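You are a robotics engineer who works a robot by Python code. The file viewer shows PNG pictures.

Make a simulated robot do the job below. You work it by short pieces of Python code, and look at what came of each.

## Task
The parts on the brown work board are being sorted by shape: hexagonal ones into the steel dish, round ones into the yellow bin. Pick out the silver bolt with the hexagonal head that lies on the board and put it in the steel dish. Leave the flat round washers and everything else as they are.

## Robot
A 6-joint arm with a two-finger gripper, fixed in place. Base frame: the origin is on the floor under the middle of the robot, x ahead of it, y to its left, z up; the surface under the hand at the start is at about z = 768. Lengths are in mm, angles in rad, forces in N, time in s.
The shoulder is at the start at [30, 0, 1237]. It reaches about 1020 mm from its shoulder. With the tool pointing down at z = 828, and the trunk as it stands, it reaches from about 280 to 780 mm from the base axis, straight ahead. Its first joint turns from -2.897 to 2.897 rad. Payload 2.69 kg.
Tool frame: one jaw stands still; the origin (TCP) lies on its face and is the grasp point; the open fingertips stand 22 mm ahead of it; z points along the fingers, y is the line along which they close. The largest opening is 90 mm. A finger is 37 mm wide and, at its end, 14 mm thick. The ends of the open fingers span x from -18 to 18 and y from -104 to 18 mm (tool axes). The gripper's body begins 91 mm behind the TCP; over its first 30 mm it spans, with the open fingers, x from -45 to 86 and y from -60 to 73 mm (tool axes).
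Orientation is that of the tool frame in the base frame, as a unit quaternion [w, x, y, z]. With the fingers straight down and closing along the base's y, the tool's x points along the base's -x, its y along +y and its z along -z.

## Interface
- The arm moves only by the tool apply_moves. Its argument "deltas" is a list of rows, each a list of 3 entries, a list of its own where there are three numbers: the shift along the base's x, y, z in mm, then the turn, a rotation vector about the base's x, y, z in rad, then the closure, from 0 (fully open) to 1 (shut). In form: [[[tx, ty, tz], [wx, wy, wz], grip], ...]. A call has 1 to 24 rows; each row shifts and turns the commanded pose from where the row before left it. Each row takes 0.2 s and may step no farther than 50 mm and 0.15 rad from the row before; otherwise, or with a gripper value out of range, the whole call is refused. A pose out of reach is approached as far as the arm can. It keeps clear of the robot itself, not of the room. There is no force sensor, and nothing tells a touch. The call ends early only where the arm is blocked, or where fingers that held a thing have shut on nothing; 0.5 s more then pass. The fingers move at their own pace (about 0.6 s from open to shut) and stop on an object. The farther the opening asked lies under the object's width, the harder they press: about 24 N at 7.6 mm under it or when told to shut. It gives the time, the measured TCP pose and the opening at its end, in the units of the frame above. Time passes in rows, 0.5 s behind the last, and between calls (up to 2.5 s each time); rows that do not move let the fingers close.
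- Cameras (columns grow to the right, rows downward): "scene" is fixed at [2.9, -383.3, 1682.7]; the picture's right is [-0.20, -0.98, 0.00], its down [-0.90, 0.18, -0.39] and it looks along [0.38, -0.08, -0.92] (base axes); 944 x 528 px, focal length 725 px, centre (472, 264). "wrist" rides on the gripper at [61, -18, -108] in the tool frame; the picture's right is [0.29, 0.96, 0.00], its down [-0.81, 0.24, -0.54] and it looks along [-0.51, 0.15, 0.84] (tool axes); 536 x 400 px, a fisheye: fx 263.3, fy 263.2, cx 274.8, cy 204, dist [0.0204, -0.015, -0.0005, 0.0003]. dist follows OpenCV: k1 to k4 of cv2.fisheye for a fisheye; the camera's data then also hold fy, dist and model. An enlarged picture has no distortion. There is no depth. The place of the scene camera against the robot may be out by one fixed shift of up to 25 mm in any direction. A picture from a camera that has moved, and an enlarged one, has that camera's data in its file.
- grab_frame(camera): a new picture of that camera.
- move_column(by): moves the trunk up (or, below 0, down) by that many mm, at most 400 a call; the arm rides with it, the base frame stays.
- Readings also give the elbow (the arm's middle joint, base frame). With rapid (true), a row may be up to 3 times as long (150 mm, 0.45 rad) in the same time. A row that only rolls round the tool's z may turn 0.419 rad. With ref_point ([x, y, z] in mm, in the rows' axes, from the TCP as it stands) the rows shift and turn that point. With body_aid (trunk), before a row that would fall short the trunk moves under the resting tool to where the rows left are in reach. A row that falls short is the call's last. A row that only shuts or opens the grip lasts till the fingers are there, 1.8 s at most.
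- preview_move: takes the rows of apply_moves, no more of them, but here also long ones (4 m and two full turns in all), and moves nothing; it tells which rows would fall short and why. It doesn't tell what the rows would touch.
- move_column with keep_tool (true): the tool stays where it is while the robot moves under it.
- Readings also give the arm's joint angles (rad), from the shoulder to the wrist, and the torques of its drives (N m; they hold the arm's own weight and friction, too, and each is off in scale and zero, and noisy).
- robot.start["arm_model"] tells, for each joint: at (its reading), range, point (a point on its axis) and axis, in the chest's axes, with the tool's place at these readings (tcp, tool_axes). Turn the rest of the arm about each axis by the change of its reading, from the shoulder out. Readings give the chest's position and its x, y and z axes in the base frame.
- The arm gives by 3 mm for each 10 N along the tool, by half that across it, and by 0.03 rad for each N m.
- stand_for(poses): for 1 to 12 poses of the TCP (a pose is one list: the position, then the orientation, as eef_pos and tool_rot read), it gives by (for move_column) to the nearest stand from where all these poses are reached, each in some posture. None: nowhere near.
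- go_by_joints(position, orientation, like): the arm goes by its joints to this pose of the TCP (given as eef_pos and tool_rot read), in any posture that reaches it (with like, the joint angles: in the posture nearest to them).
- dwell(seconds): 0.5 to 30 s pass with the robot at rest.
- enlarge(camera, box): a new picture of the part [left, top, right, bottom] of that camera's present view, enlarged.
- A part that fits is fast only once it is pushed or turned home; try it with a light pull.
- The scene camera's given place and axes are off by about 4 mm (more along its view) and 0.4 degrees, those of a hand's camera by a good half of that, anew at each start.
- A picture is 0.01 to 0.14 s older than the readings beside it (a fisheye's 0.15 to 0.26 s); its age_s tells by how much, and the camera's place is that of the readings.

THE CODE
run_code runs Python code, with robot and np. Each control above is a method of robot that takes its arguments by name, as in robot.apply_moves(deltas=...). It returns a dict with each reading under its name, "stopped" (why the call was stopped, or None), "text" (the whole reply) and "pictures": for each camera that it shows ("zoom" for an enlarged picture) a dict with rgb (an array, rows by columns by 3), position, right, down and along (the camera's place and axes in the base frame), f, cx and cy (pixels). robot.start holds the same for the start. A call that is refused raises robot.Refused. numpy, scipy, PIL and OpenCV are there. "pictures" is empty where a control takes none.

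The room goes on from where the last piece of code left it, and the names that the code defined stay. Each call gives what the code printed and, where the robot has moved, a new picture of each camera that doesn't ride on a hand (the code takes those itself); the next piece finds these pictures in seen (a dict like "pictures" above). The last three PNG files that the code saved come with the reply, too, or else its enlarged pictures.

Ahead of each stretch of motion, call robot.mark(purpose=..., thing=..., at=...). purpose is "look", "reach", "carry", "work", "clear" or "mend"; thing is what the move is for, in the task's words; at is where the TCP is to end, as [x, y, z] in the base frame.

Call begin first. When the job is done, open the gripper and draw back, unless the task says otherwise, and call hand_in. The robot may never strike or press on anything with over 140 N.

Request:
begin()

```text
The code runs in /workdir/runs/start0.
t: 0.0
eef_pos: [341.3, -428.4, 1053.7]
tool_rot: [-0.002, 0.0, 1.0, 0.001]
gripper_width: 90.0
joint angles: [0.942, 0.579, 0.0, 1.864, 0.0, 0.696, -0.942]
joint torques: [-0.22, -30.5, 0.52, -5.31, -0.01, 0.03, 0.09]
elbow: [180.1, -206.4, 1556.6]
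trunk travel left (down, up): [-305.0, 235.0]
chest position: [3.4, -1.8, 1236.9]
chest axes: [[1.0, 0.0002, -0.002], [-0.0002, 1.0, 0.0023], [0.002, -0.0023, 1.0]]
at 0 s; pictures: scene
```

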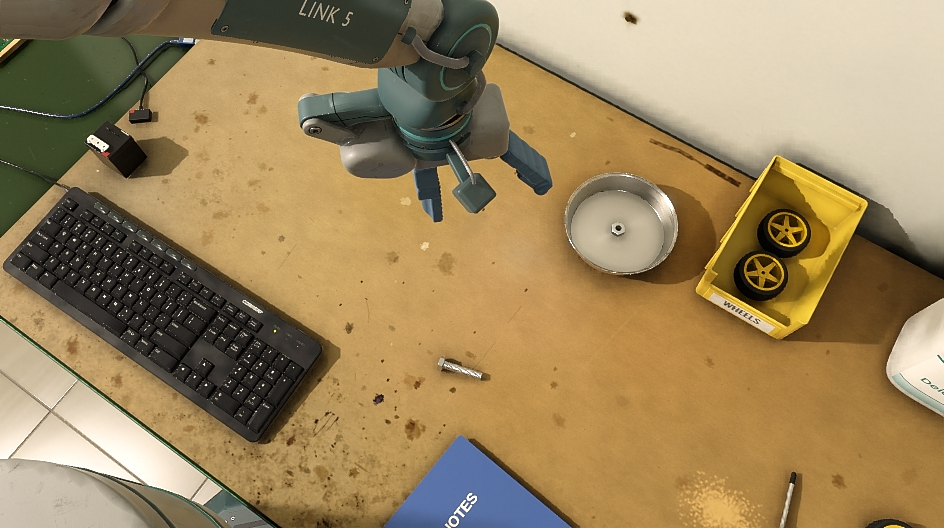

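```python
from PIL import Image
s=robot.start
print({k:v for k,v in s.items() if k not in('pictures',)})
for k,v in s['pictures'].items(): print(k,{a:b for a,b in v.items() if a!='rgb'})
z=robot.enlarge(camera='scene',box=[420,335,510,400]); zb=z['pictures']['zoom']
Image.fromarray(zb['rgb']).save('a.png')
print({a:b for a,b in zb.items() if a!='rgb'}, zb['rgb'].shape)
z=robot.enlarge(camera='scene',box=[545,160,705,290]); zd=z['pictures']['zoom']
Image.fromarray(zd['rgb']).save('b.png')
print({a:b for a,b in zd.items() if a!='rgb'}, zd['rgb'].shape)
w=robot.grab_frame(camera='wrist'); w0=w['pictures']['wrist']
print({a:b for a,b in w0.items() if a!='rgb'})
Image.fromarray(w0['rgb']).resize((1072,800),Image.LANCZOS).save('c.png')
```

```text
{'stopped': None, 'text': 't: 0.0\neef_pos: [341.3, -428.4, 1053.7]\ntool_rot: [-0.002, 0.0, 1.0, 0.001]\ngripper_width: 90.0\njoint angles: [0.942, 0.579, 0.0, 1.864, 0.0, 0.696, -0.942]\njoint torques: [-0.22, -30.5, 0.52, -5.31, -0.01, 0.03, 0.09]\nelbow: [180.1, -206.4, 1556.6]\ntrunk travel left (down, up): [-305.0, 235.0]\nchest position: [3.4, -1.8, 1236.9]\nchest axes: [[1.0, 0.0002, -0.002], [-0.0002, 1.0, 0.0023], [0.002, -0.0023, 1.0]]', 't': 0.0, 'eef_pos': [341.3, -428.4, 1053.7], 'tool_rot': [-0.002, 0.0, 1.0, 0.001], 'gripper_width': 90.0, 'joint angles': [0.942, 0.579, 0.0, 1.864, 0.0, 0.696, -0.942], 'joint torques': [-0.22, -30.5, 0.52, -5.31, -0.01, 0.03, 0.09], 'elbow': [180.1, -206.4, 1556.6], 'trunk travel left (down, up)': [-305.0, 235.0], 'chest position': [3.4, -1.8, 1236.9], 'chest axes': [[1.0, 0.0002, -0.002], [-0.0002, 1.0, 0.0023], [0.002, -0.0023, 1.0]], 'arm_model': {'at': [0.94178, 0.57893, 0.0, 1.86384, 0.0, 0.69708, -0.94195], 'range': [[-2.86234, 2.86234], [-1.46608, 2.05949], [0.0, 0.0], [0.03491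, 2.56563], [-2.86234, 2.86234], [-2.00713, 2.00713], [-3.00197, 3.00197]], 'point': [[27.8, 2.4, -172.4], [27.5, 2.8, 0.7], [66.5, -50.8, 102.8], [176.9, -202.7, 319.4], [240.2, -289.6, 253.4], [336.9, -422.5, 59.0], [337.2, -422.8, -11.0]], 'axis': [[0.002, -0.0023, -1.0], [0.8086, 0.5884, 0.0003], [0.0, 0.0, 0.0], [0.8086, 0.5884, 0.0003], [0.38, -0.5219, -0.7637], [0.8086, 0.5883, 0.0003], [0.0031, -0.0037, -1.0]], 'slides': [False, False, False, False, False, False, False], 'tcp': [337.7, -423.4, -179.0], 'tool_axes': [[-1.0, -0.0002, -0.0031], [-0.0001, 1.0, -0.0037], [0.0031, -0.0037, -1.0]]}}
scene {'position': array([   2.9, -383.3, 1682.7]), 'right': array([-0.1995, -0.9799,  0.    ]), 'down': array([-0.9034,  0.1839, -0.3874]), 'along': array([ 0.3796, -0.0773, -0.9219]), 'f': 725.3, 'cx': 472.0, 'cy': 264.0, 'age_s': 0.083}
wrist {'position': array([ 280.5, -446. , 1161.2]), 'right': array([-2.871e-01,  9.579e-01,  9.000e-04]), 'down': array([0.809 , 0.242 , 0.5356]), 'along': array([ 0.5129,  0.1546, -0.8444]), 'f': 263.3, 'cx': 274.8, 'cy': 204.0, 'fy': 263.2, 'dist': array([ 0.0204, -0.015 , -0.0005,  0.0003]), 'model': 'fisheye', 'age_s': 0.183}
{'position': array([   2.9, -383.3, 1682.7]), 'right': array([-0.1995, -0.9799,  0.    ]), 'down': array([-0.9034,  0.1839, -0.3874]), 'along': array([ 0.3796, -0.0773, -0.9219]), 'f': 5891.9, 'cx': 528.9, 'cy': -576.7, 'age_s': 0.083} (528, 944, 3)
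{'position': array([   2.9, -383.3, 1682.7]), 'right': array([-0.1995, -0.9799,  0.    ]), 'down': array([-0.9034,  0.1839, -0.3874]), 'along': array([ 0.3796, -0.0773, -0.9219]), 'f': 2946.0, 'cx': -149.4, 'cy': 422.4, 'age_s': 0.083} (528, 944, 3)
{'position': array([ 280.5, -446. , 1161.2]), 'right': array([-2.871e-01,  9.579e-01,  9.000e-04]), 'down': array([0.809 , 0.242 , 0.5356]), 'along': array([ 0.5129,  0.1546, -0.8444]), 'f': 263.3, 'cx': 274.8, 'cy': 204.0, 'fy': 263.2, 'dist': array([ 0.0204, -0.015 , -0.0005,  0.0003]), 'model': 'fisheye', 'age_s': 0.183}
at 0 s; pictures: a.png, b.png, c.png
```

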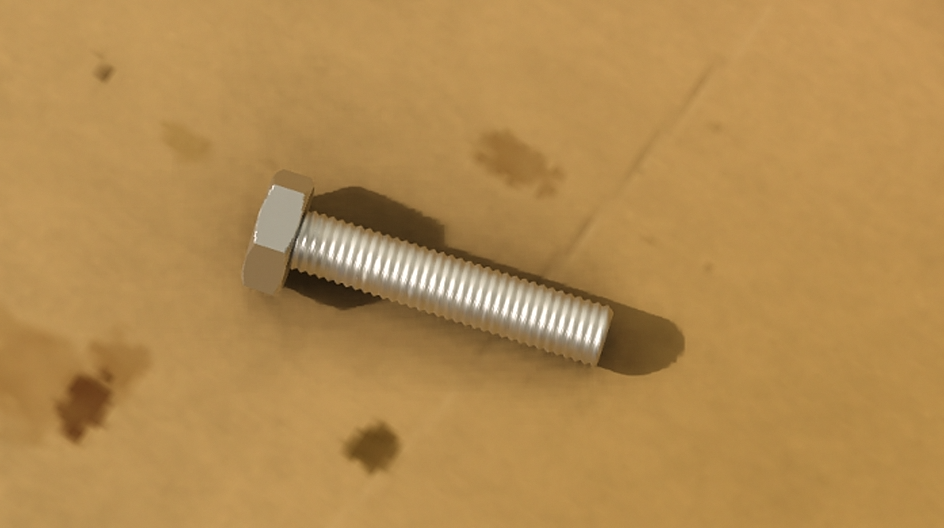

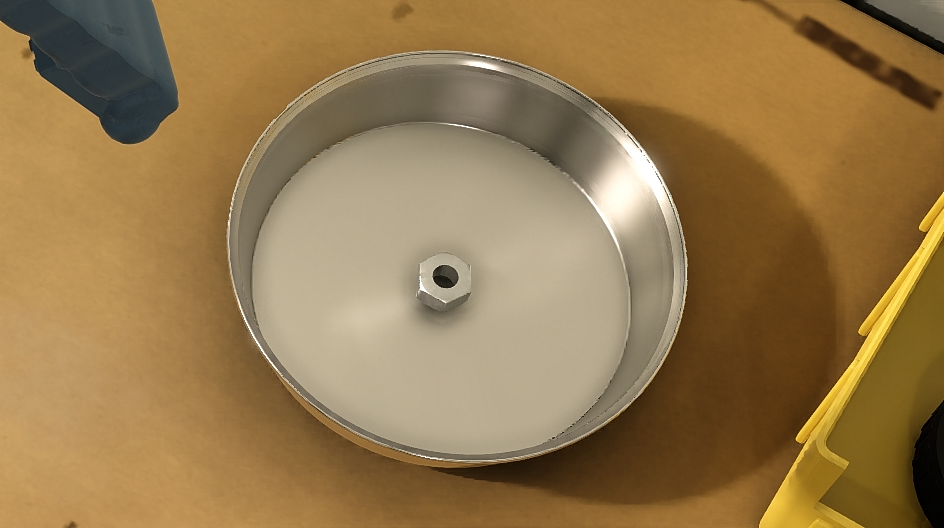

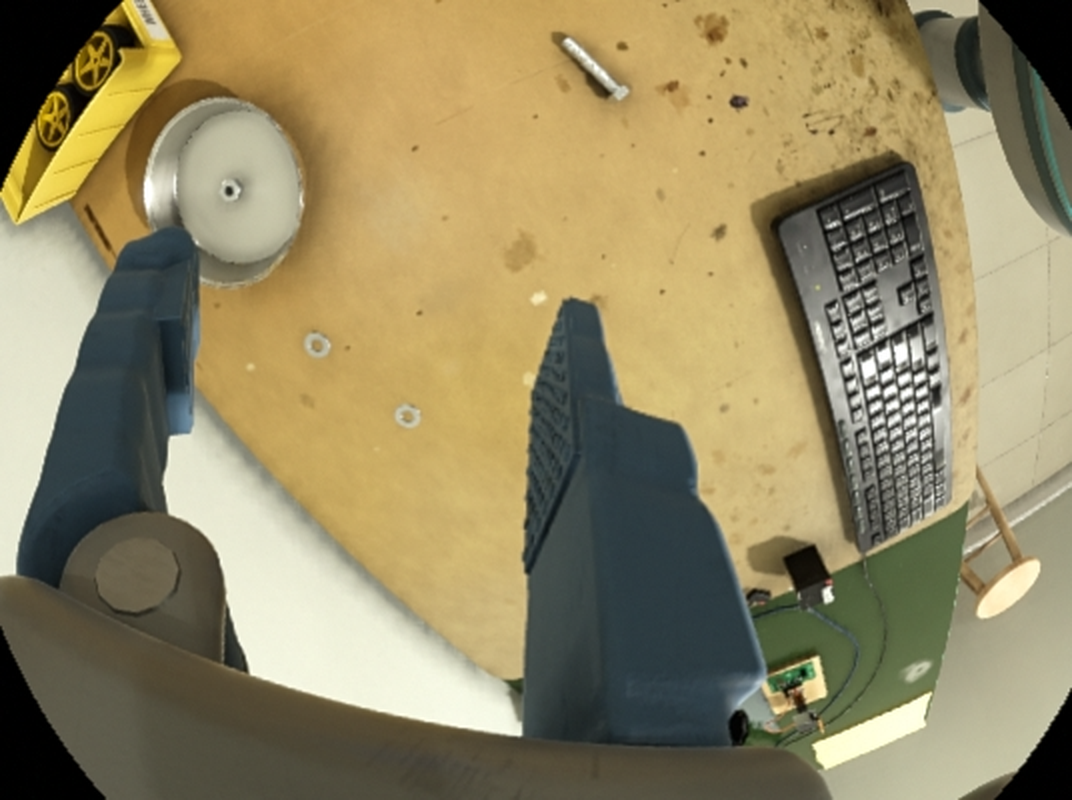

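```python
import cv2
from scipy.spatial.transform import Rotation as R
def ray(c,u,v):
    if c.get('model')=='fisheye':
        K=np.array([[c['f'],0,c['cx']],[0,c['fy'],c['cy']],[0,0,1.]])
        x,y=cv2.fisheye.undistortPoints(np.array([[[u,v]]],float),K,np.array(c['dist'],float))[0,0]
    else:
        x,y=(u-c['cx'])/c['f'],(v-c['cy'])/c['f']
    d=x*np.array(c['right'])+y*np.array(c['down'])+np.array(c['along'])
    return np.array(c['position'],float),d/np.linalg.norm(d)
def onz(c,u,v,z):
    p,d=ray(c,u,v); return p+d*(z-p[2])/d[2]
def tri(rs):
    A=sum(np.eye(3)-np.outer(d,d) for p,d in rs); b=sum((np.eye(3)-np.outer(d,d))@p for p,d in rs)
    X=np.linalg.solve(A,b); return X,[np.linalg.norm(np.cross(X-p,d)) for p,d in rs]
np.set_printoptions(precision=2,suppress=True)
print('scene head',onz(zb,278,232,776),'neck',onz(zb,300,240,776),'tip',onz(zb,604,337,773))
print('nut',onz(zd,445,276,778))
print('wrist head',onz(w0,620/2,92/2,776),'tip',onz(w0,566/2,42/2,773),'nut',onz(w0,230/2,190/2,778))
print(tri([ray(zb,278,232),ray(w0,310,46)]),tri([ray(zb,604,337),ray(w0,283,21)]),tri([ray(zd,445,276),ray(w0,115,95)]))
z=robot.enlarge(camera='wrist',box=[255,0,345,68]); wb=z['pictures']['zoom']
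Image.fromarray(wb['rgb']).save('a.png');print({a:b for a,b in wb.items() if a!='rgb'}, wb['rgb'].shape)
z=robot.enlarge(camera='wrist',box=[45,35,185,155]); wd=z['pictures']['zoom']
Image.fromarray(wd['rgb']).save('b.png');print({a:b for a,b in wd.items() if a!='rgb'}, wd['rgb'].shape)
z=robot.enlarge(camera='scene',box=[380,100,580,240]); zg=z['pictures']['zoom']
Image.fromarray(zg['rgb']).save('c.png')
```

```text
scene head [ 248.48 -392.91  776.  ] neck [ 246.51 -396.07  776.  ] tip [ 222.42 -440.06  773.  ]
nut [ 388.02 -668.09  778.  ]
wrist head [ 253.56 -403.07  776.  ] tip [ 230.15 -449.05  773.  ] nut [ 389.45 -678.11  778.  ]
(array([ 253.25, -396.82,  753.2 ]), [np.float64(3.9137347073816957), np.float64(3.9137347073816247)]) (array([ 227.63, -445.39,  749.16]), [np.float64(3.88119822577854), np.float64(3.8811982257784954)]) (array([ 380.28, -661.86,  802.05]), [np.float64(2.5141656326771695), np.float64(2.514165632677254)])
{'position': array([ 280.5, -446. , 1161.2]), 'right': array([-0.29,  0.96,  0.  ]), 'down': array([0.81, 0.24, 0.54]), 'along': array([ 0.51,  0.15, -0.84]), 'f': 1221.7, 'cx': 115.2, 'cy': 1225.7, 'age_s': 0.183} (536, 536, 3)
{'position': array([ 280.5, -446. , 1161.2]), 'right': array([-0.29,  0.96,  0.  ]), 'down': array([0.81, 0.24, 0.54]), 'along': array([ 0.51,  0.15, -0.84]), 'f': 466.3, 'cx': 702.8, 'cy': 572.1, 'age_s': 0.183} (536, 536, 3)
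at 0 s; pictures: a.png, b.png, c.png
```

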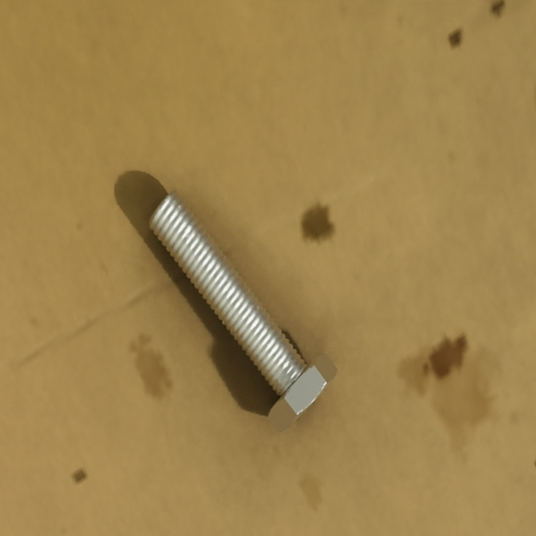

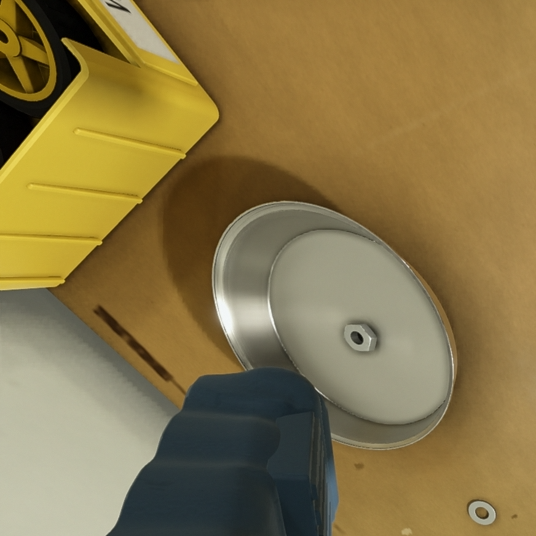

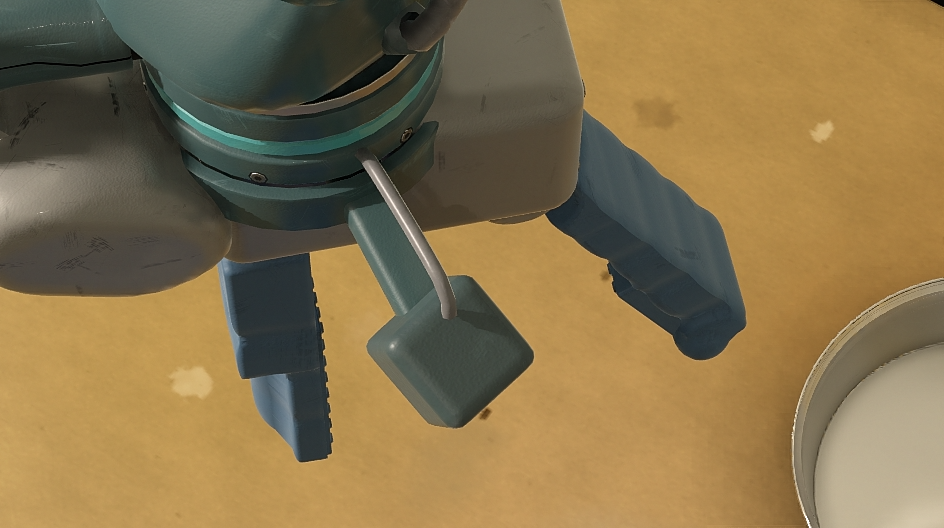

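```python
def Rq(q): return R.from_quat([q[1],q[2],q[3],q[0]])
P0=np.array(s['eef_pos']);R0=Rq(s['tool_rot'])
print('bolt wrist: head',onz(wb,304,392,777),'neck',onz(wb,293,381,777),'tip',onz(wb,162,208,773))
z=robot.enlarge(camera='wrist',box=[230,130,370,300]); wf=z['pictures']['zoom']
Image.fromarray(wf['rgb']).save('a.png');print({a:b for a,b in wf.items() if a!='rgb'})
z=robot.enlarge(camera='wrist',box=[20,100,130,240]); wm=z['pictures']['zoom']
Image.fromarray(wm['rgb']).save('b.png');print({a:b for a,b in wm.items() if a!='rgb'})
# dish rim
rim=[(228,240),(245,165),(290,102),(360,62),(440,50),(530,67),(610,115),(665,185),(687,265),(670,345),(620,412),(550,451),(470,463),(380,447),(300,397),(250,325)]
flo=[(253,270),(270,205),(320,152),(420,123),(510,140),(580,190),(620,250),(630,310),(612,378),(560,435)]
def circ(P):
    P=np.array(P)[:,:2];A=np.c_[2*P,np.ones(len(P))];x=np.linalg.lstsq(A,(P**2).sum(1),rcond=None)[0];r=np.sqrt(x[2]+x[0]**2+x[1]**2);return x[:2],r,np.std(np.linalg.norm(P-x[:2],axis=1))
for h in (790,800,810,820): print('rim scene',h,circ([onz(zd,u,v,h) for u,v in rim]))
print('floor scene',circ([onz(zd,u,v,770) for u,v in flo]))
wr=[(212,275),(222,235),(250,208),(285,201),(330,210),(380,238),(425,283),(450,335),(456,380),(445,420),(415,445),(380,449),(340,441),(228,345)]
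wfl=[(268,295),(280,252),(325,230),(375,240),(440,410),(400,425),(350,414),(290,360)]
for h in (790,800,810,820): print('rim wrist',h,circ([onz(wd,u,v,h) for u,v in wr]))
print('floor wrist',circ([onz(wd,u,v,770) for u,v in wfl]), 'nut',onz(wd,357,337,778))
```

```text
bolt wrist: head [ 253.97 -402.34  777.  ] neck [ 252.59 -405.93  777.  ] tip [ 228.76 -449.1   773.  ]
{'position': array([ 280.5, -446. , 1161.2]), 'right': array([-0.29,  0.96,  0.  ]), 'down': array([0.81, 0.24, 0.54]), 'along': array([ 0.51,  0.15, -0.84]), 'f': 765.8, 'cx': 185.3, 'cy': 230.7, 'age_s': 0.183}
{'position': array([ 280.5, -446. , 1161.2]), 'right': array([-0.29,  0.96,  0.  ]), 'down': array([0.81, 0.24, 0.54]), 'along': array([ 0.51,  0.15, -0.84]), 'f': 554.3, 'cx': 875.8, 'cy': 389.8, 'age_s': 0.183}
rim scene 790 (array([ 391.4 , -670.69]), np.float64(77.14105273584597), np.float64(0.41900990742393973))
rim scene 800 (array([ 387.04, -667.47]), np.float64(76.27692085799036), np.float64(0.4143161703630644))
rim scene 810 (array([ 382.69, -664.25]), np.float64(75.4127889801382), np.float64(0.4096224333021844))
rim scene 820 (array([ 378.34, -661.03]), np.float64(74.54865710229157), np.float64(0.40492869624132577))
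floor scene (array([ 386.83, -667.52]), np.float64(64.73660396772733), np.float64(0.33192312555345577))
rim wrist 790 (array([ 392.78, -683.49]), np.float64(79.72367055316984), np.float64(0.9860802385232544))
rim wrist 800 (array([ 389.76, -677.09]), np.float64(77.57594235939257), np.float64(0.9595155769250947))
rim wrist 810 (array([ 386.73, -670.69]), np.float64(75.42821416560825), np.float64(0.9329509153269452))
rim wrist 820 (array([ 383.71, -664.3 ]), np.float64(73.2804859718262), np.float64(0.906386253728792))
floor wrist (array([ 390.34, -677.34]), np.float64(65.94824574751487), np.float64(0.4662749132234259)) nut [ 389.75 -678.91  778.  ]
at 0 s; pictures: a.png, b.png
```

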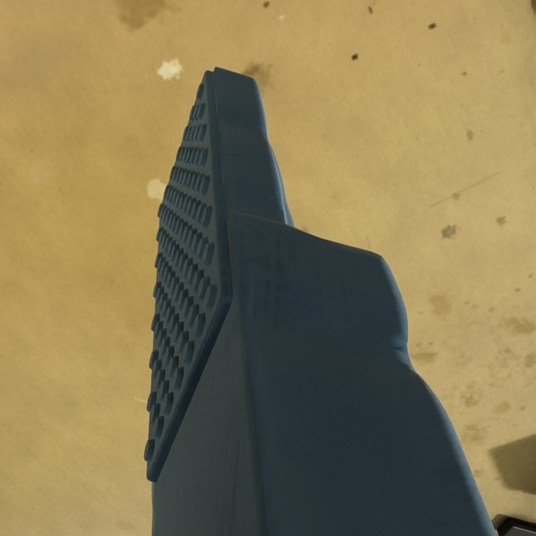

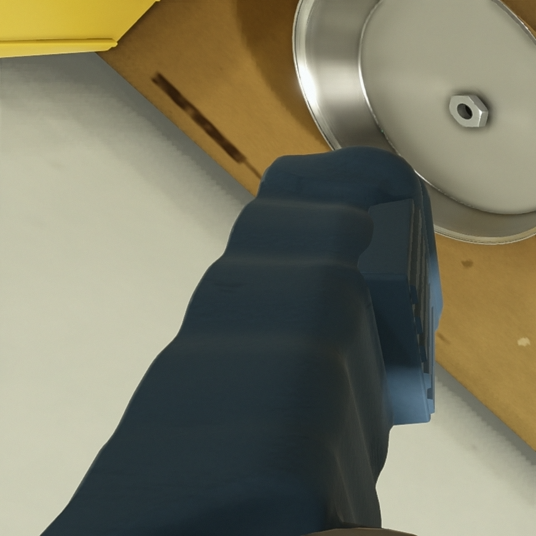

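```python
def tray(c,u,v,P=P0,Rt=R0):
    p,d=ray(c,u,v); return Rt.inv().apply(p-P),Rt.inv().apply(d)
def tplane(c,u,v,ax,val,P=P0,Rt=R0):
    p,d=tray(c,u,v,P,Rt); return p+d*(val-p[ax])/d[ax]
for uv in [(207,71),(222,295),(148,478),(160,210)]:
    print(uv,'y=0',tplane(wf,*uv,1,0),'x=18',tplane(wf,*uv,0,18),'x=10',tplane(wf,*uv,0,10),'x=-18',tplane(wf,*uv,0,-18))
# scene shift estimate
for sh in ([0,0,0],[5,-10,0],[2,-10,10]):
    zg2=dict(zg);zg2['position']=zg['position']+np.array(sh)
    print(sh)
    for nm,a,b in [('fixtip',(330,458),(wf,207,71)),('fixtip back',(299,462),(wf,255,79)),('step',(243,378),(wf,383,256)),('mov tip',(705,352),(wm,370,152)),('pad rear',(614,290),(wm,428,421))]:
        X,e=tri([tray(zg2,*a),tray(*b)]);print('  ',nm,X,np.round(e,2))
for x in (18,25,30): print('hinge',x,tplane(w0,138/2,575/2,0,x))
for x in (0,10,18): print('mov tip',x,tplane(wm,370,148,0,x),tplane(wm,412,170,0,x),tplane(wm,280,157,0,x),tplane(wm,415,200,0,x),tplane(wm,428,421,0,x))
```

```text
(207, 71) y=0 [15.55  0.   21.05] x=18 [18.   -0.93 14.17] x=10 [10.    2.11 36.65] x=-18 [-18.    12.77 115.33]
(222, 295) y=0 [ 16.01   0.   -44.04] x=18 [ 18.    -0.77 -46.83] x=10 [ 10.     2.31 -35.64] x=-18 [-18.    13.07   3.52]
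(148, 478) y=0 [-13.19   0.   -44.37] x=18 [ 18.    -7.29 -70.74] x=10 [ 10.    -5.42 -63.97] x=-18 [-18.     1.12 -40.3 ]
(160, 210) y=0 [-15.16   0.    22.63] x=18 [ 18.    -7.55 -33.76] x=10 [ 10.    -5.73 -20.16] x=-18 [-18.     0.65  27.46]
[0, 0, 0]
   fixtip [-2.13  7.07 67.56] [1.28 1.28]
   fixtip back [ 3.07 16.44 56.33] [1.34 1.34]
   step [  8.23  29.59 -11.92] [1.02 1.02]
   mov tip [ 26.15 -86.57 -16.45] [1.47 1.47]
   pad rear [ 22.48 -55.66 -59.67] [7.45 7.45]
[5, -10, 0]
   fixtip [15.45  0.15 20.32] [0.41 0.41]
   fixtip back [17.06  8.3  17.19] [0.94 0.94]
   step [ 16.63  20.28 -31.67] [1.44 1.44]
   mov tip [ 17.46 -98.71  -2.79] [1.55 1.55]
   pad rear [  7.62 -68.17 -43.42] [8.45 8.45]
[2, -10, 10]
   fixtip [17.15 -0.35 14.1 ] [0.99 0.99]
   fixtip back [17.98  7.77 12.78] [1.6 1.6]
   step [ 15.85  20.12 -32.39] [2.47 2.47]
   mov tip [  15.4  -101.06   -0.49] [2.62 2.62]
   pad rear [  3.41 -70.94 -39.55] [8.06 8.06]
hinge 18 [ 18.   -44.91 -84.13]
hinge 25 [ 25.   -40.45 -87.88]
hinge 30 [ 30.   -37.27 -90.56]
mov tip 0 [  -0.   -136.2    47.19] [   0.   -121.87   40.58] [  -0.   -140.7    27.07] [   0.   -110.33   23.85] [  0.   -64.24 -44.75]
mov tip 10 [  10.   -116.8    21.96] [  10.   -104.81   16.43] [  10.   -120.56    5.12] [ 10.   -95.15   2.43] [ 10.   -56.58 -54.97]
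mov tip 18 [  18.   -101.27    1.78] [ 18.   -91.16  -2.89] [  18.   -104.45  -12.43] [ 18.   -83.01 -14.7 ] [ 18.   -50.46 -63.14]
at 0 s; pictures: none, as the robot has not moved
```

```python
Rdown=Rq([0,0,1,0])
def prof(n):
    t=np.linspace(0,1,n+1); sm=t*t*(3-2*t); return np.diff(0.8*sm+0.2*t)
def rows_to(p0,r0,p1,r1,g0,g1,n):
    w=prof(n);dv=(r1*r0.inv()).as_rotvec();c=np.cumsum(w)
    return [[list(map(float,(p1-p0)*a)),list(map(float,dv*a)),float(np.clip(g0+(g1-g0)*b,0,1))] for a,b in zip(w,c)]
def show(r): print(r['text'])
neck=np.array([252.6,-405.9]);ax=np.array([-0.479,-0.878])
yaw=np.arctan2(-ax[1],-ax[0]);R1=R.from_rotvec([0,0,yaw])*Rdown
ty=R1.apply([0,1,0]);print(yaw,ty,R1.apply([1,0,0]))
g=neck+23*ax+9*ty[:2]
P1=np.array([g[0],g[1],845.])
rows=rows_to(P0,R0,P1,R1,0,0.62,11)
pv=robot.preview_move(deltas=rows+[[[0,0,-53],[0,0,0],0.62]]);print(pv['text'])
```

```text
1.0713698093919866 [-0.88  0.48  0.  ] [-0.48 -0.88  0.  ]
every row is in reach
at 0 s; pictures: scene
```

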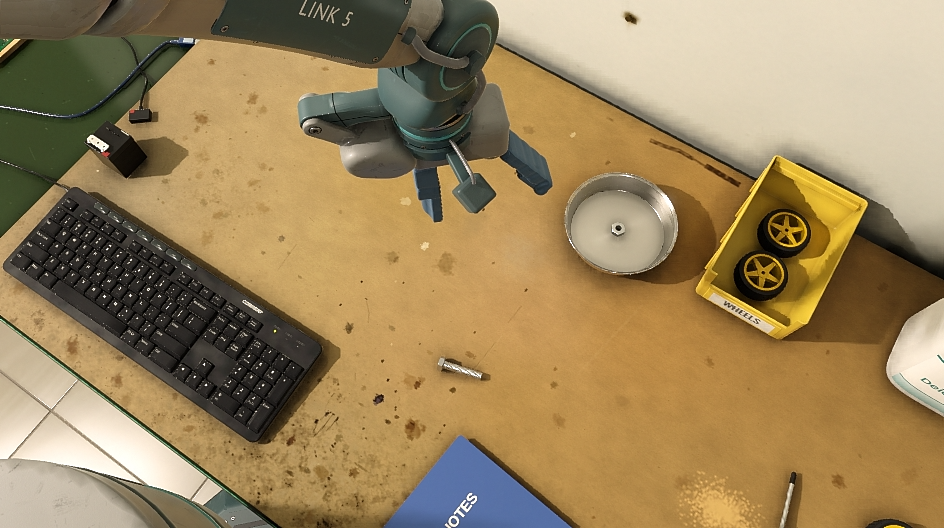

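```python
robot.mark(purpose='reach',thing='silver bolt with the hexagonal head',at=[float(g[0]),float(g[1]),792.])
r=robot.apply_moves(deltas=rows);show(r)
Ph=np.array(r['eef_pos']);Rh=Rq(r['tool_rot'])
w=robot.grab_frame(camera='wrist');w1=w['pictures']['wrist'];print(w['text'])
Image.fromarray(w1['rgb']).resize((1072,800),Image.LANCZOS).save('a.png')
z=robot.enlarge(camera='wrist',box=[190,40,330,180]); wb1=z['pictures']['zoom']
Image.fromarray(wb1['rgb']).resize((1072,1072),Image.LANCZOS).save('b.png');print({a:b for a,b in wb1.items() if a!='rgb'})
```

```text
t: 3.8
eef_pos: [232.3, -421.2, 847.2]
tool_rot: [0.001, -0.511, 0.86, 0.0]
gripper_width: 33.6
joint angles: [1.124, 0.935, 0.0, 2.005, 0.014, 0.197, -2.211]
joint torques: [-0.16, -32.03, 0.76, -2.29, -0.02, 0.05, 0.14]
elbow: [180.6, -317.4, 1444.4]
joints allow a turn about the tool's z of: [5.236, -0.698]
trunk travel left (down, up): [-305.0, 235.0]
chest position: [2.9, -2.3, 1236.9]
chest axes: [[1.0, 0.0, -0.0016], [0.0, 1.0, 0.0026], [0.0016, -0.0026, 1.0]]
taken
{'position': array([ 219. , -482. ,  953.7]), 'right': array([-0.98,  0.2 , -0.  ]), 'down': array([0.17, 0.82, 0.54]), 'along': array([ 0.11,  0.53, -0.84]), 'f': 821.8, 'cx': 325.4, 'cy': 611.0, 'age_s': 0.188}
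at 4 s; pictures: scene, a.png, b.png
```

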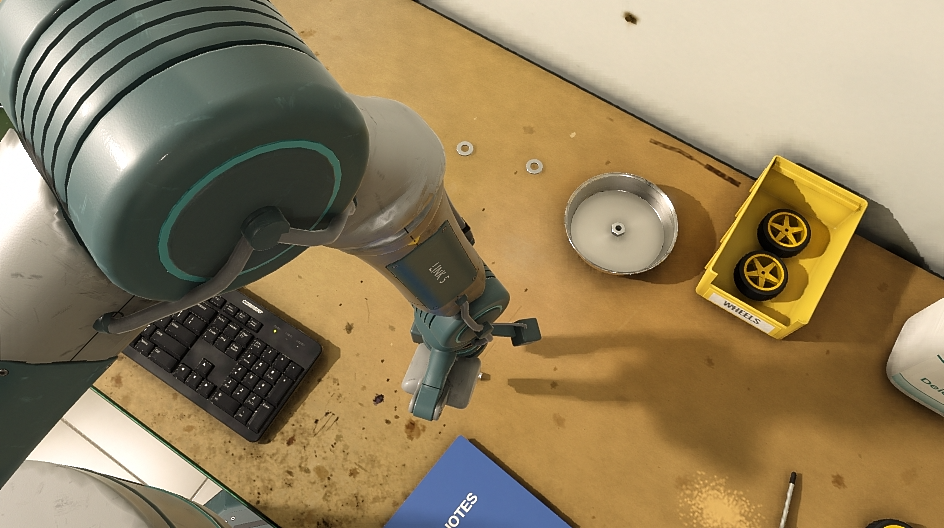

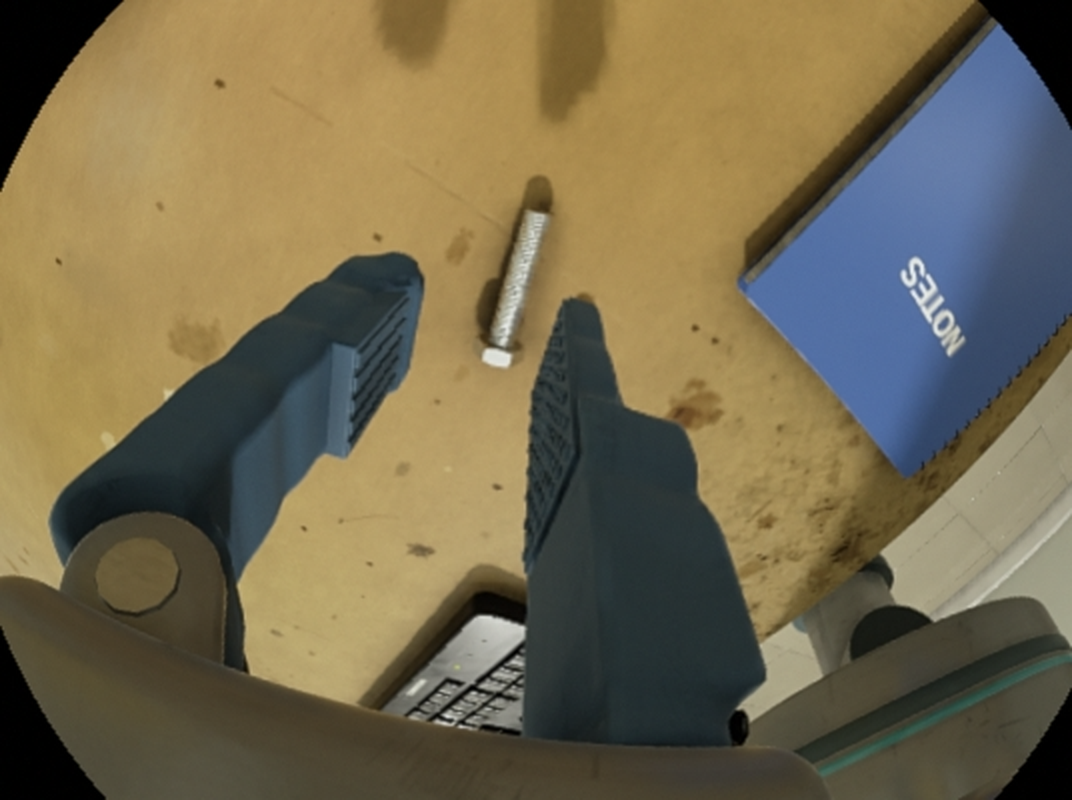

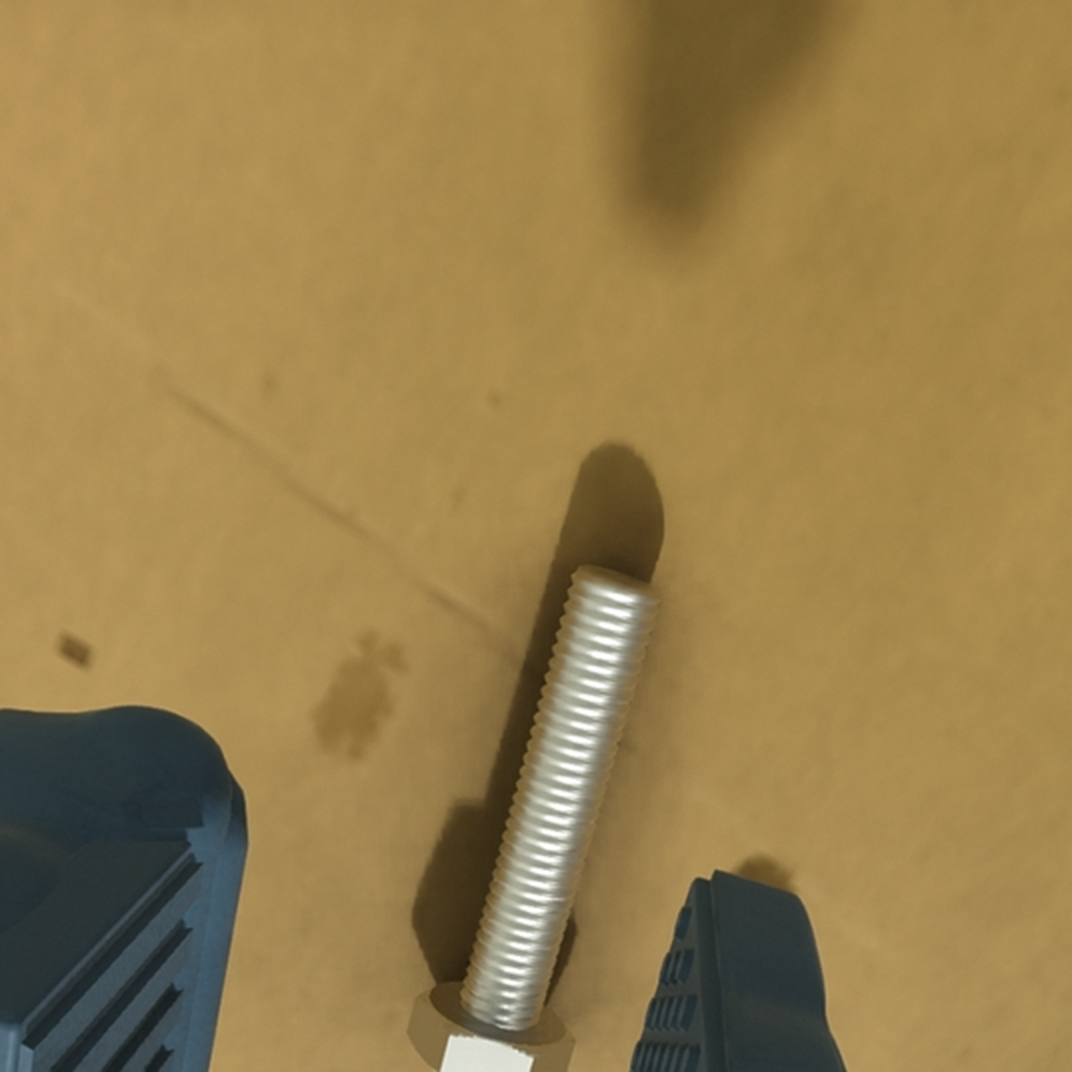

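```python
w=robot.grab_frame(camera='wrist');w1=w['pictures']['wrist'];print(w1['position'],{k:v for k,v in w.items() if k!='pictures'})
z=robot.enlarge(camera='wrist',box=[160,80,300,240]); wb2=z['pictures']['zoom']
Image.fromarray(wb2['rgb']).resize((1072,1072),Image.LANCZOS).save('a.png');print({a:b for a,b in wb2.items() if a!='rgb'})
def proj(c,X):
    X=np.atleast_2d(X)-c['position'];M=np.array([c['right'],c['down'],c['along']]);Y=X@M.T
    a,b=Y[:,0]/Y[:,2],Y[:,1]/Y[:,2]
    if c.get('model')=='fisheye':
        rr=np.hypot(a,b);th=np.arctan(rr);k=c['dist'];td=th*(1+k[0]*th**2+k[1]*th**4+k[2]*th**6+k[3]*th**8);sc=td/np.maximum(rr,1e-9)
        return np.c_[c['f']*a*sc+c['cx'],c['fy']*b*sc+c['cy']]
    return np.c_[c['f']*a+c['cx'],c['f']*b+c['cy']]
def ortho(c,z,x0,x1,y0,y1,res=0.4):
    xs=np.arange(x1,x0,-res);ys=np.arange(y1,y0,-res);Y,X=np.meshgrid(ys,xs)
    uv=proj(c,np.c_[X.ravel(),Y.ravel(),np.full(X.size,z)]).astype(np.float32)
    return cv2.remap(c['rgb'],uv[:,0].reshape(X.shape),uv[:,1].reshape(X.shape),cv2.INTER_CUBIC)
Image.fromarray(np.hstack([ortho(c,768,170,400,-550,-280,0.45) for c in (w0,w1)])).save('b.png')
for nm,a,b in [('spot',(414,148),(219,83)),('s2',(535,116),(377,237)),('s3',(419,312),(58,261)),('s4',(702,153),(497,487)),('s5',(718,231),(420,550)),('s6',(605,256),(304,528)),('s7',(738,101),(0,0))][:-1]:
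    print(nm,tri([ray(w0,a[0]/2-.25,a[1]/2-.25),ray(w1,b[0]/2-.25,b[1]/2-.25)]))
print('tip',tri([ray(wb,162,208),ray(wb1,617/2,583/2)]))
print('neck',tri([ray(wb,293,381),ray(wb1,503/2,1005/2)]))
print('s2',tri([ray(wb,79,476),ray(wb1,74/2,650/2)]))
print('stain',tri([ray(wb,155,378),ray(wb1,352/2,708/2)]))
```

```text
[ 219.  -482.   953.7] {'stopped': None, 'text': 'taken', 'taken': ''}
{'position': array([ 219. , -482. ,  953.7]), 'right': array([-0.98,  0.2 , -0.  ]), 'down': array([0.17, 0.82, 0.54]), 'along': array([ 0.11,  0.53, -0.84]), 'f': 775.6, 'cx': 423.1, 'cy': 422.1, 'age_s': 0.188}
spot (array([ 331.81, -531.2 ,  772.6 ]), [np.float64(1.3594415352140792), np.float64(1.359441535213997)])
s2 (array([ 287.65, -453.82,  776.44]), [np.float64(0.5355075472925352), np.float64(0.5355075472925707)])
s3 (array([ 458.32, -500.94,  772.98]), [np.float64(1.301357882874693), np.float64(1.301357882874708)])
s4 (array([ 274.84, -332.86,  773.93]), [np.float64(0.2658748766821976), np.float64(0.2658748766822083)])
s5 (array([ 325.82, -298.97,  774.7 ]), [np.float64(0.051640124155591376), np.float64(0.05164012415558875)])
s6 (array([ 351.83, -373.82,  821.53]), [np.float64(13.787116097051305), np.float64(13.787116097051205)])
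tip (array([ 229.81, -448.96,  781.42]), [np.float64(0.10382135981072708), np.float64(0.10382135981069608)])
neck (array([ 252.74, -406.2 ,  780.36]), [np.float64(0.12270628713210574), np.float64(0.12270628713210037)])
s2 (array([ 288.54, -452.94,  773.5 ]), [np.float64(0.47682228959409684), np.float64(0.47682228959409506)])
stain (array([ 261.86, -440.14,  770.85]), [np.float64(0.15098902670463876), np.float64(0.1509890267046566)])
at 4 s; pictures: a.png, b.png
```

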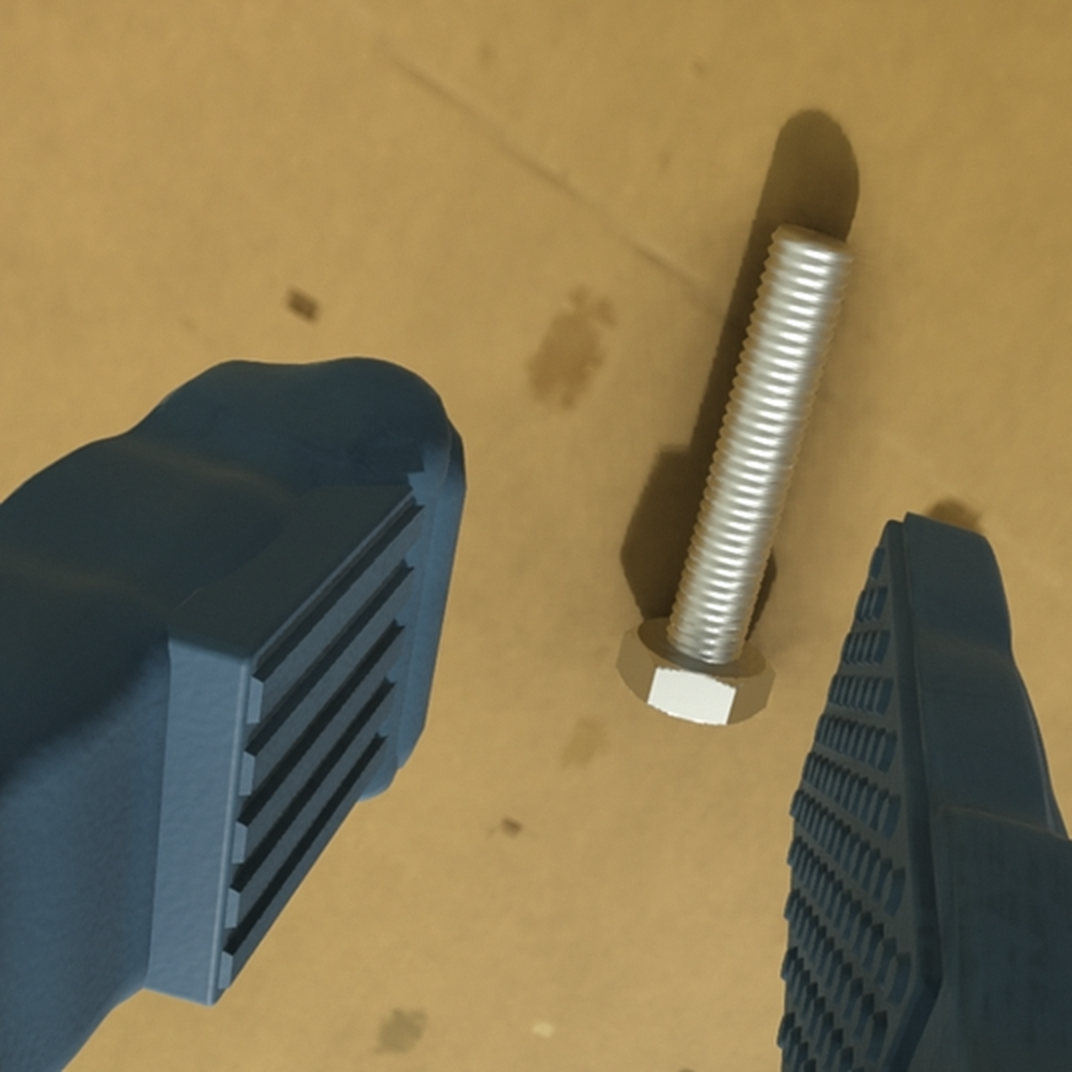

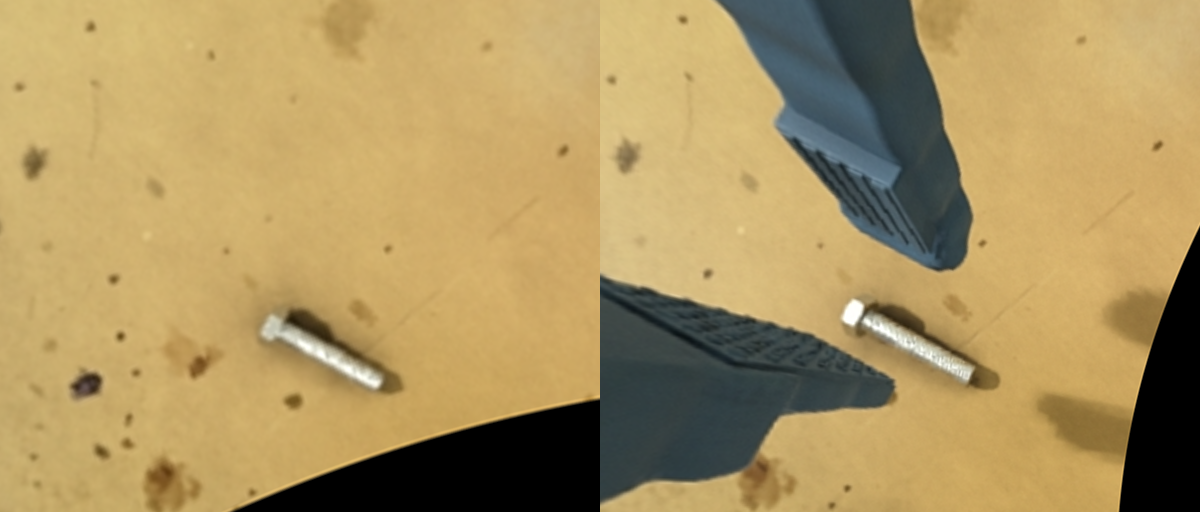

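```python
from scipy.optimize import least_squares
def sym(c,a,b,P,Rt):
    p,d=tray(c,*a,P,Rt);q,e=tray(c,*b,P,Rt);M=np.array([-1,1,1]);return tri([(p,d),(q*M,e*M)])
print('mov pad rear',sym(wb2,(249/2,660/2),(213/2,1003/2),Ph,Rh))
print('mov pad rear base',sym(wb2,(170/2,642/2),(146/2,988/2),Ph,Rh))
print('mov pad front',sym(wb2,(412/2,487/2),(383/2,765/2),Ph,Rh))
print('mov knob',sym(wb2,(465/2,460/2),(425/2,730/2),Ph,Rh))
print('fix pad rear',sym(wf,(222,295),(148,478),P0,R0), sym(wf,(232,298),(155,481),P0,R0))
for x in (12,14,16,18):
    print(x,[tplane(wb2,u/2,v/2,0,x,Ph,Rh)[1:] for u,v in [(230,362),(300,364),(360,357),(410,372),(445,410),(465,460)]])
# dense matches on the board
sc0=s['pictures']['scene'];sc1=seen['scene']
x0,x1,y0,y1,res=100,520,-640,-200,0.5
def gray(i): 
    g_=cv2.cvtColor(i,cv2.COLOR_RGB2GRAY).astype(np.float32);return cv2.GaussianBlur(g_,(0,0),1.5)-cv2.GaussianBlur(g_,(0,0),10)
scs=dict(sc0);scs['position']=sc0['position']+np.array([5,-10,0])
O=[ortho(c,772,x0,x1,y0,y1,res) for c in (w0,w1,scs)]
Image.fromarray(np.hstack(O)).save('a.png')
```

```text
mov pad rear (array([ 12.9 , -38.88, -26.78]), [np.float64(0.0072609251217248625), np.float64(0.007260925121719369)])
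mov pad rear base (array([ 12.82, -43.16, -26.88]), [np.float64(0.0426645418310357), np.float64(0.042664541831039834)])
mov pad front (array([ 12.29, -36.48,   5.01]), [np.float64(0.5632361512687974), np.float64(0.5632361512688087)])
mov knob (array([ 12.5 , -34.41,  12.5 ]), [np.float64(0.2830911020313473), np.float64(0.28309110203134663)])
fix pad rear (array([ 15.08,   0.4 , -42.76]), [np.float64(0.043874920955664164), np.float64(0.043874920955663546)]) (array([ 15.16,   1.41, -42.95]), [np.float64(0.024728410243428697), np.float64(0.024728410243423832)])
12 [array([-55.36,  20.27]), array([-50.95,  24.34]), array([-47.5 ,  30.18]), array([-43.12,  30.06]), array([-38.58,  23.36]), array([-34.87,  13.72])]
14 [array([-53.76,  14.94]), array([-49.54,  18.83]), array([-46.24,  24.43]), array([-42.04,  24.32]), array([-37.69,  17.9 ]), array([-34.14,   8.66])]
16 [array([-52.17,   9.61]), array([-48.14,  13.33]), array([-44.98,  18.68]), array([-40.97,  18.57]), array([-36.81,  12.44]), array([-33.41,   3.61])]
18 [array([-50.58,   4.28]), array([-46.73,   7.83]), array([-43.72,  12.93]), array([-39.89,  12.83]), array([-35.92,   6.97]), array([-32.68,  -1.45])]
at 4 s; pictures: none, as the robot has not moved
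```

```python
z=robot.enlarge(camera='wrist',box=[160,120,230,210]); wk=z['pictures']['zoom']
im=np.clip((wk['rgb'].astype(float)/255)**0.6*330,0,255).astype(np.uint8)
Image.fromarray(im).resize((1072,1072),Image.LANCZOS).save('k1.png')
z=robot.enlarge(camera='scene',box=[470,320,600,420]); zs=z['pictures']['zoom']
Image.fromarray(zs['rgb']).save('k2.png')
Image.fromarray(np.hstack(O)).resize((1980,630),Image.LANCZOS).save('k3.png')
```

```text
at 4 s; pictures: k1.png, k2.png, k3.png
```

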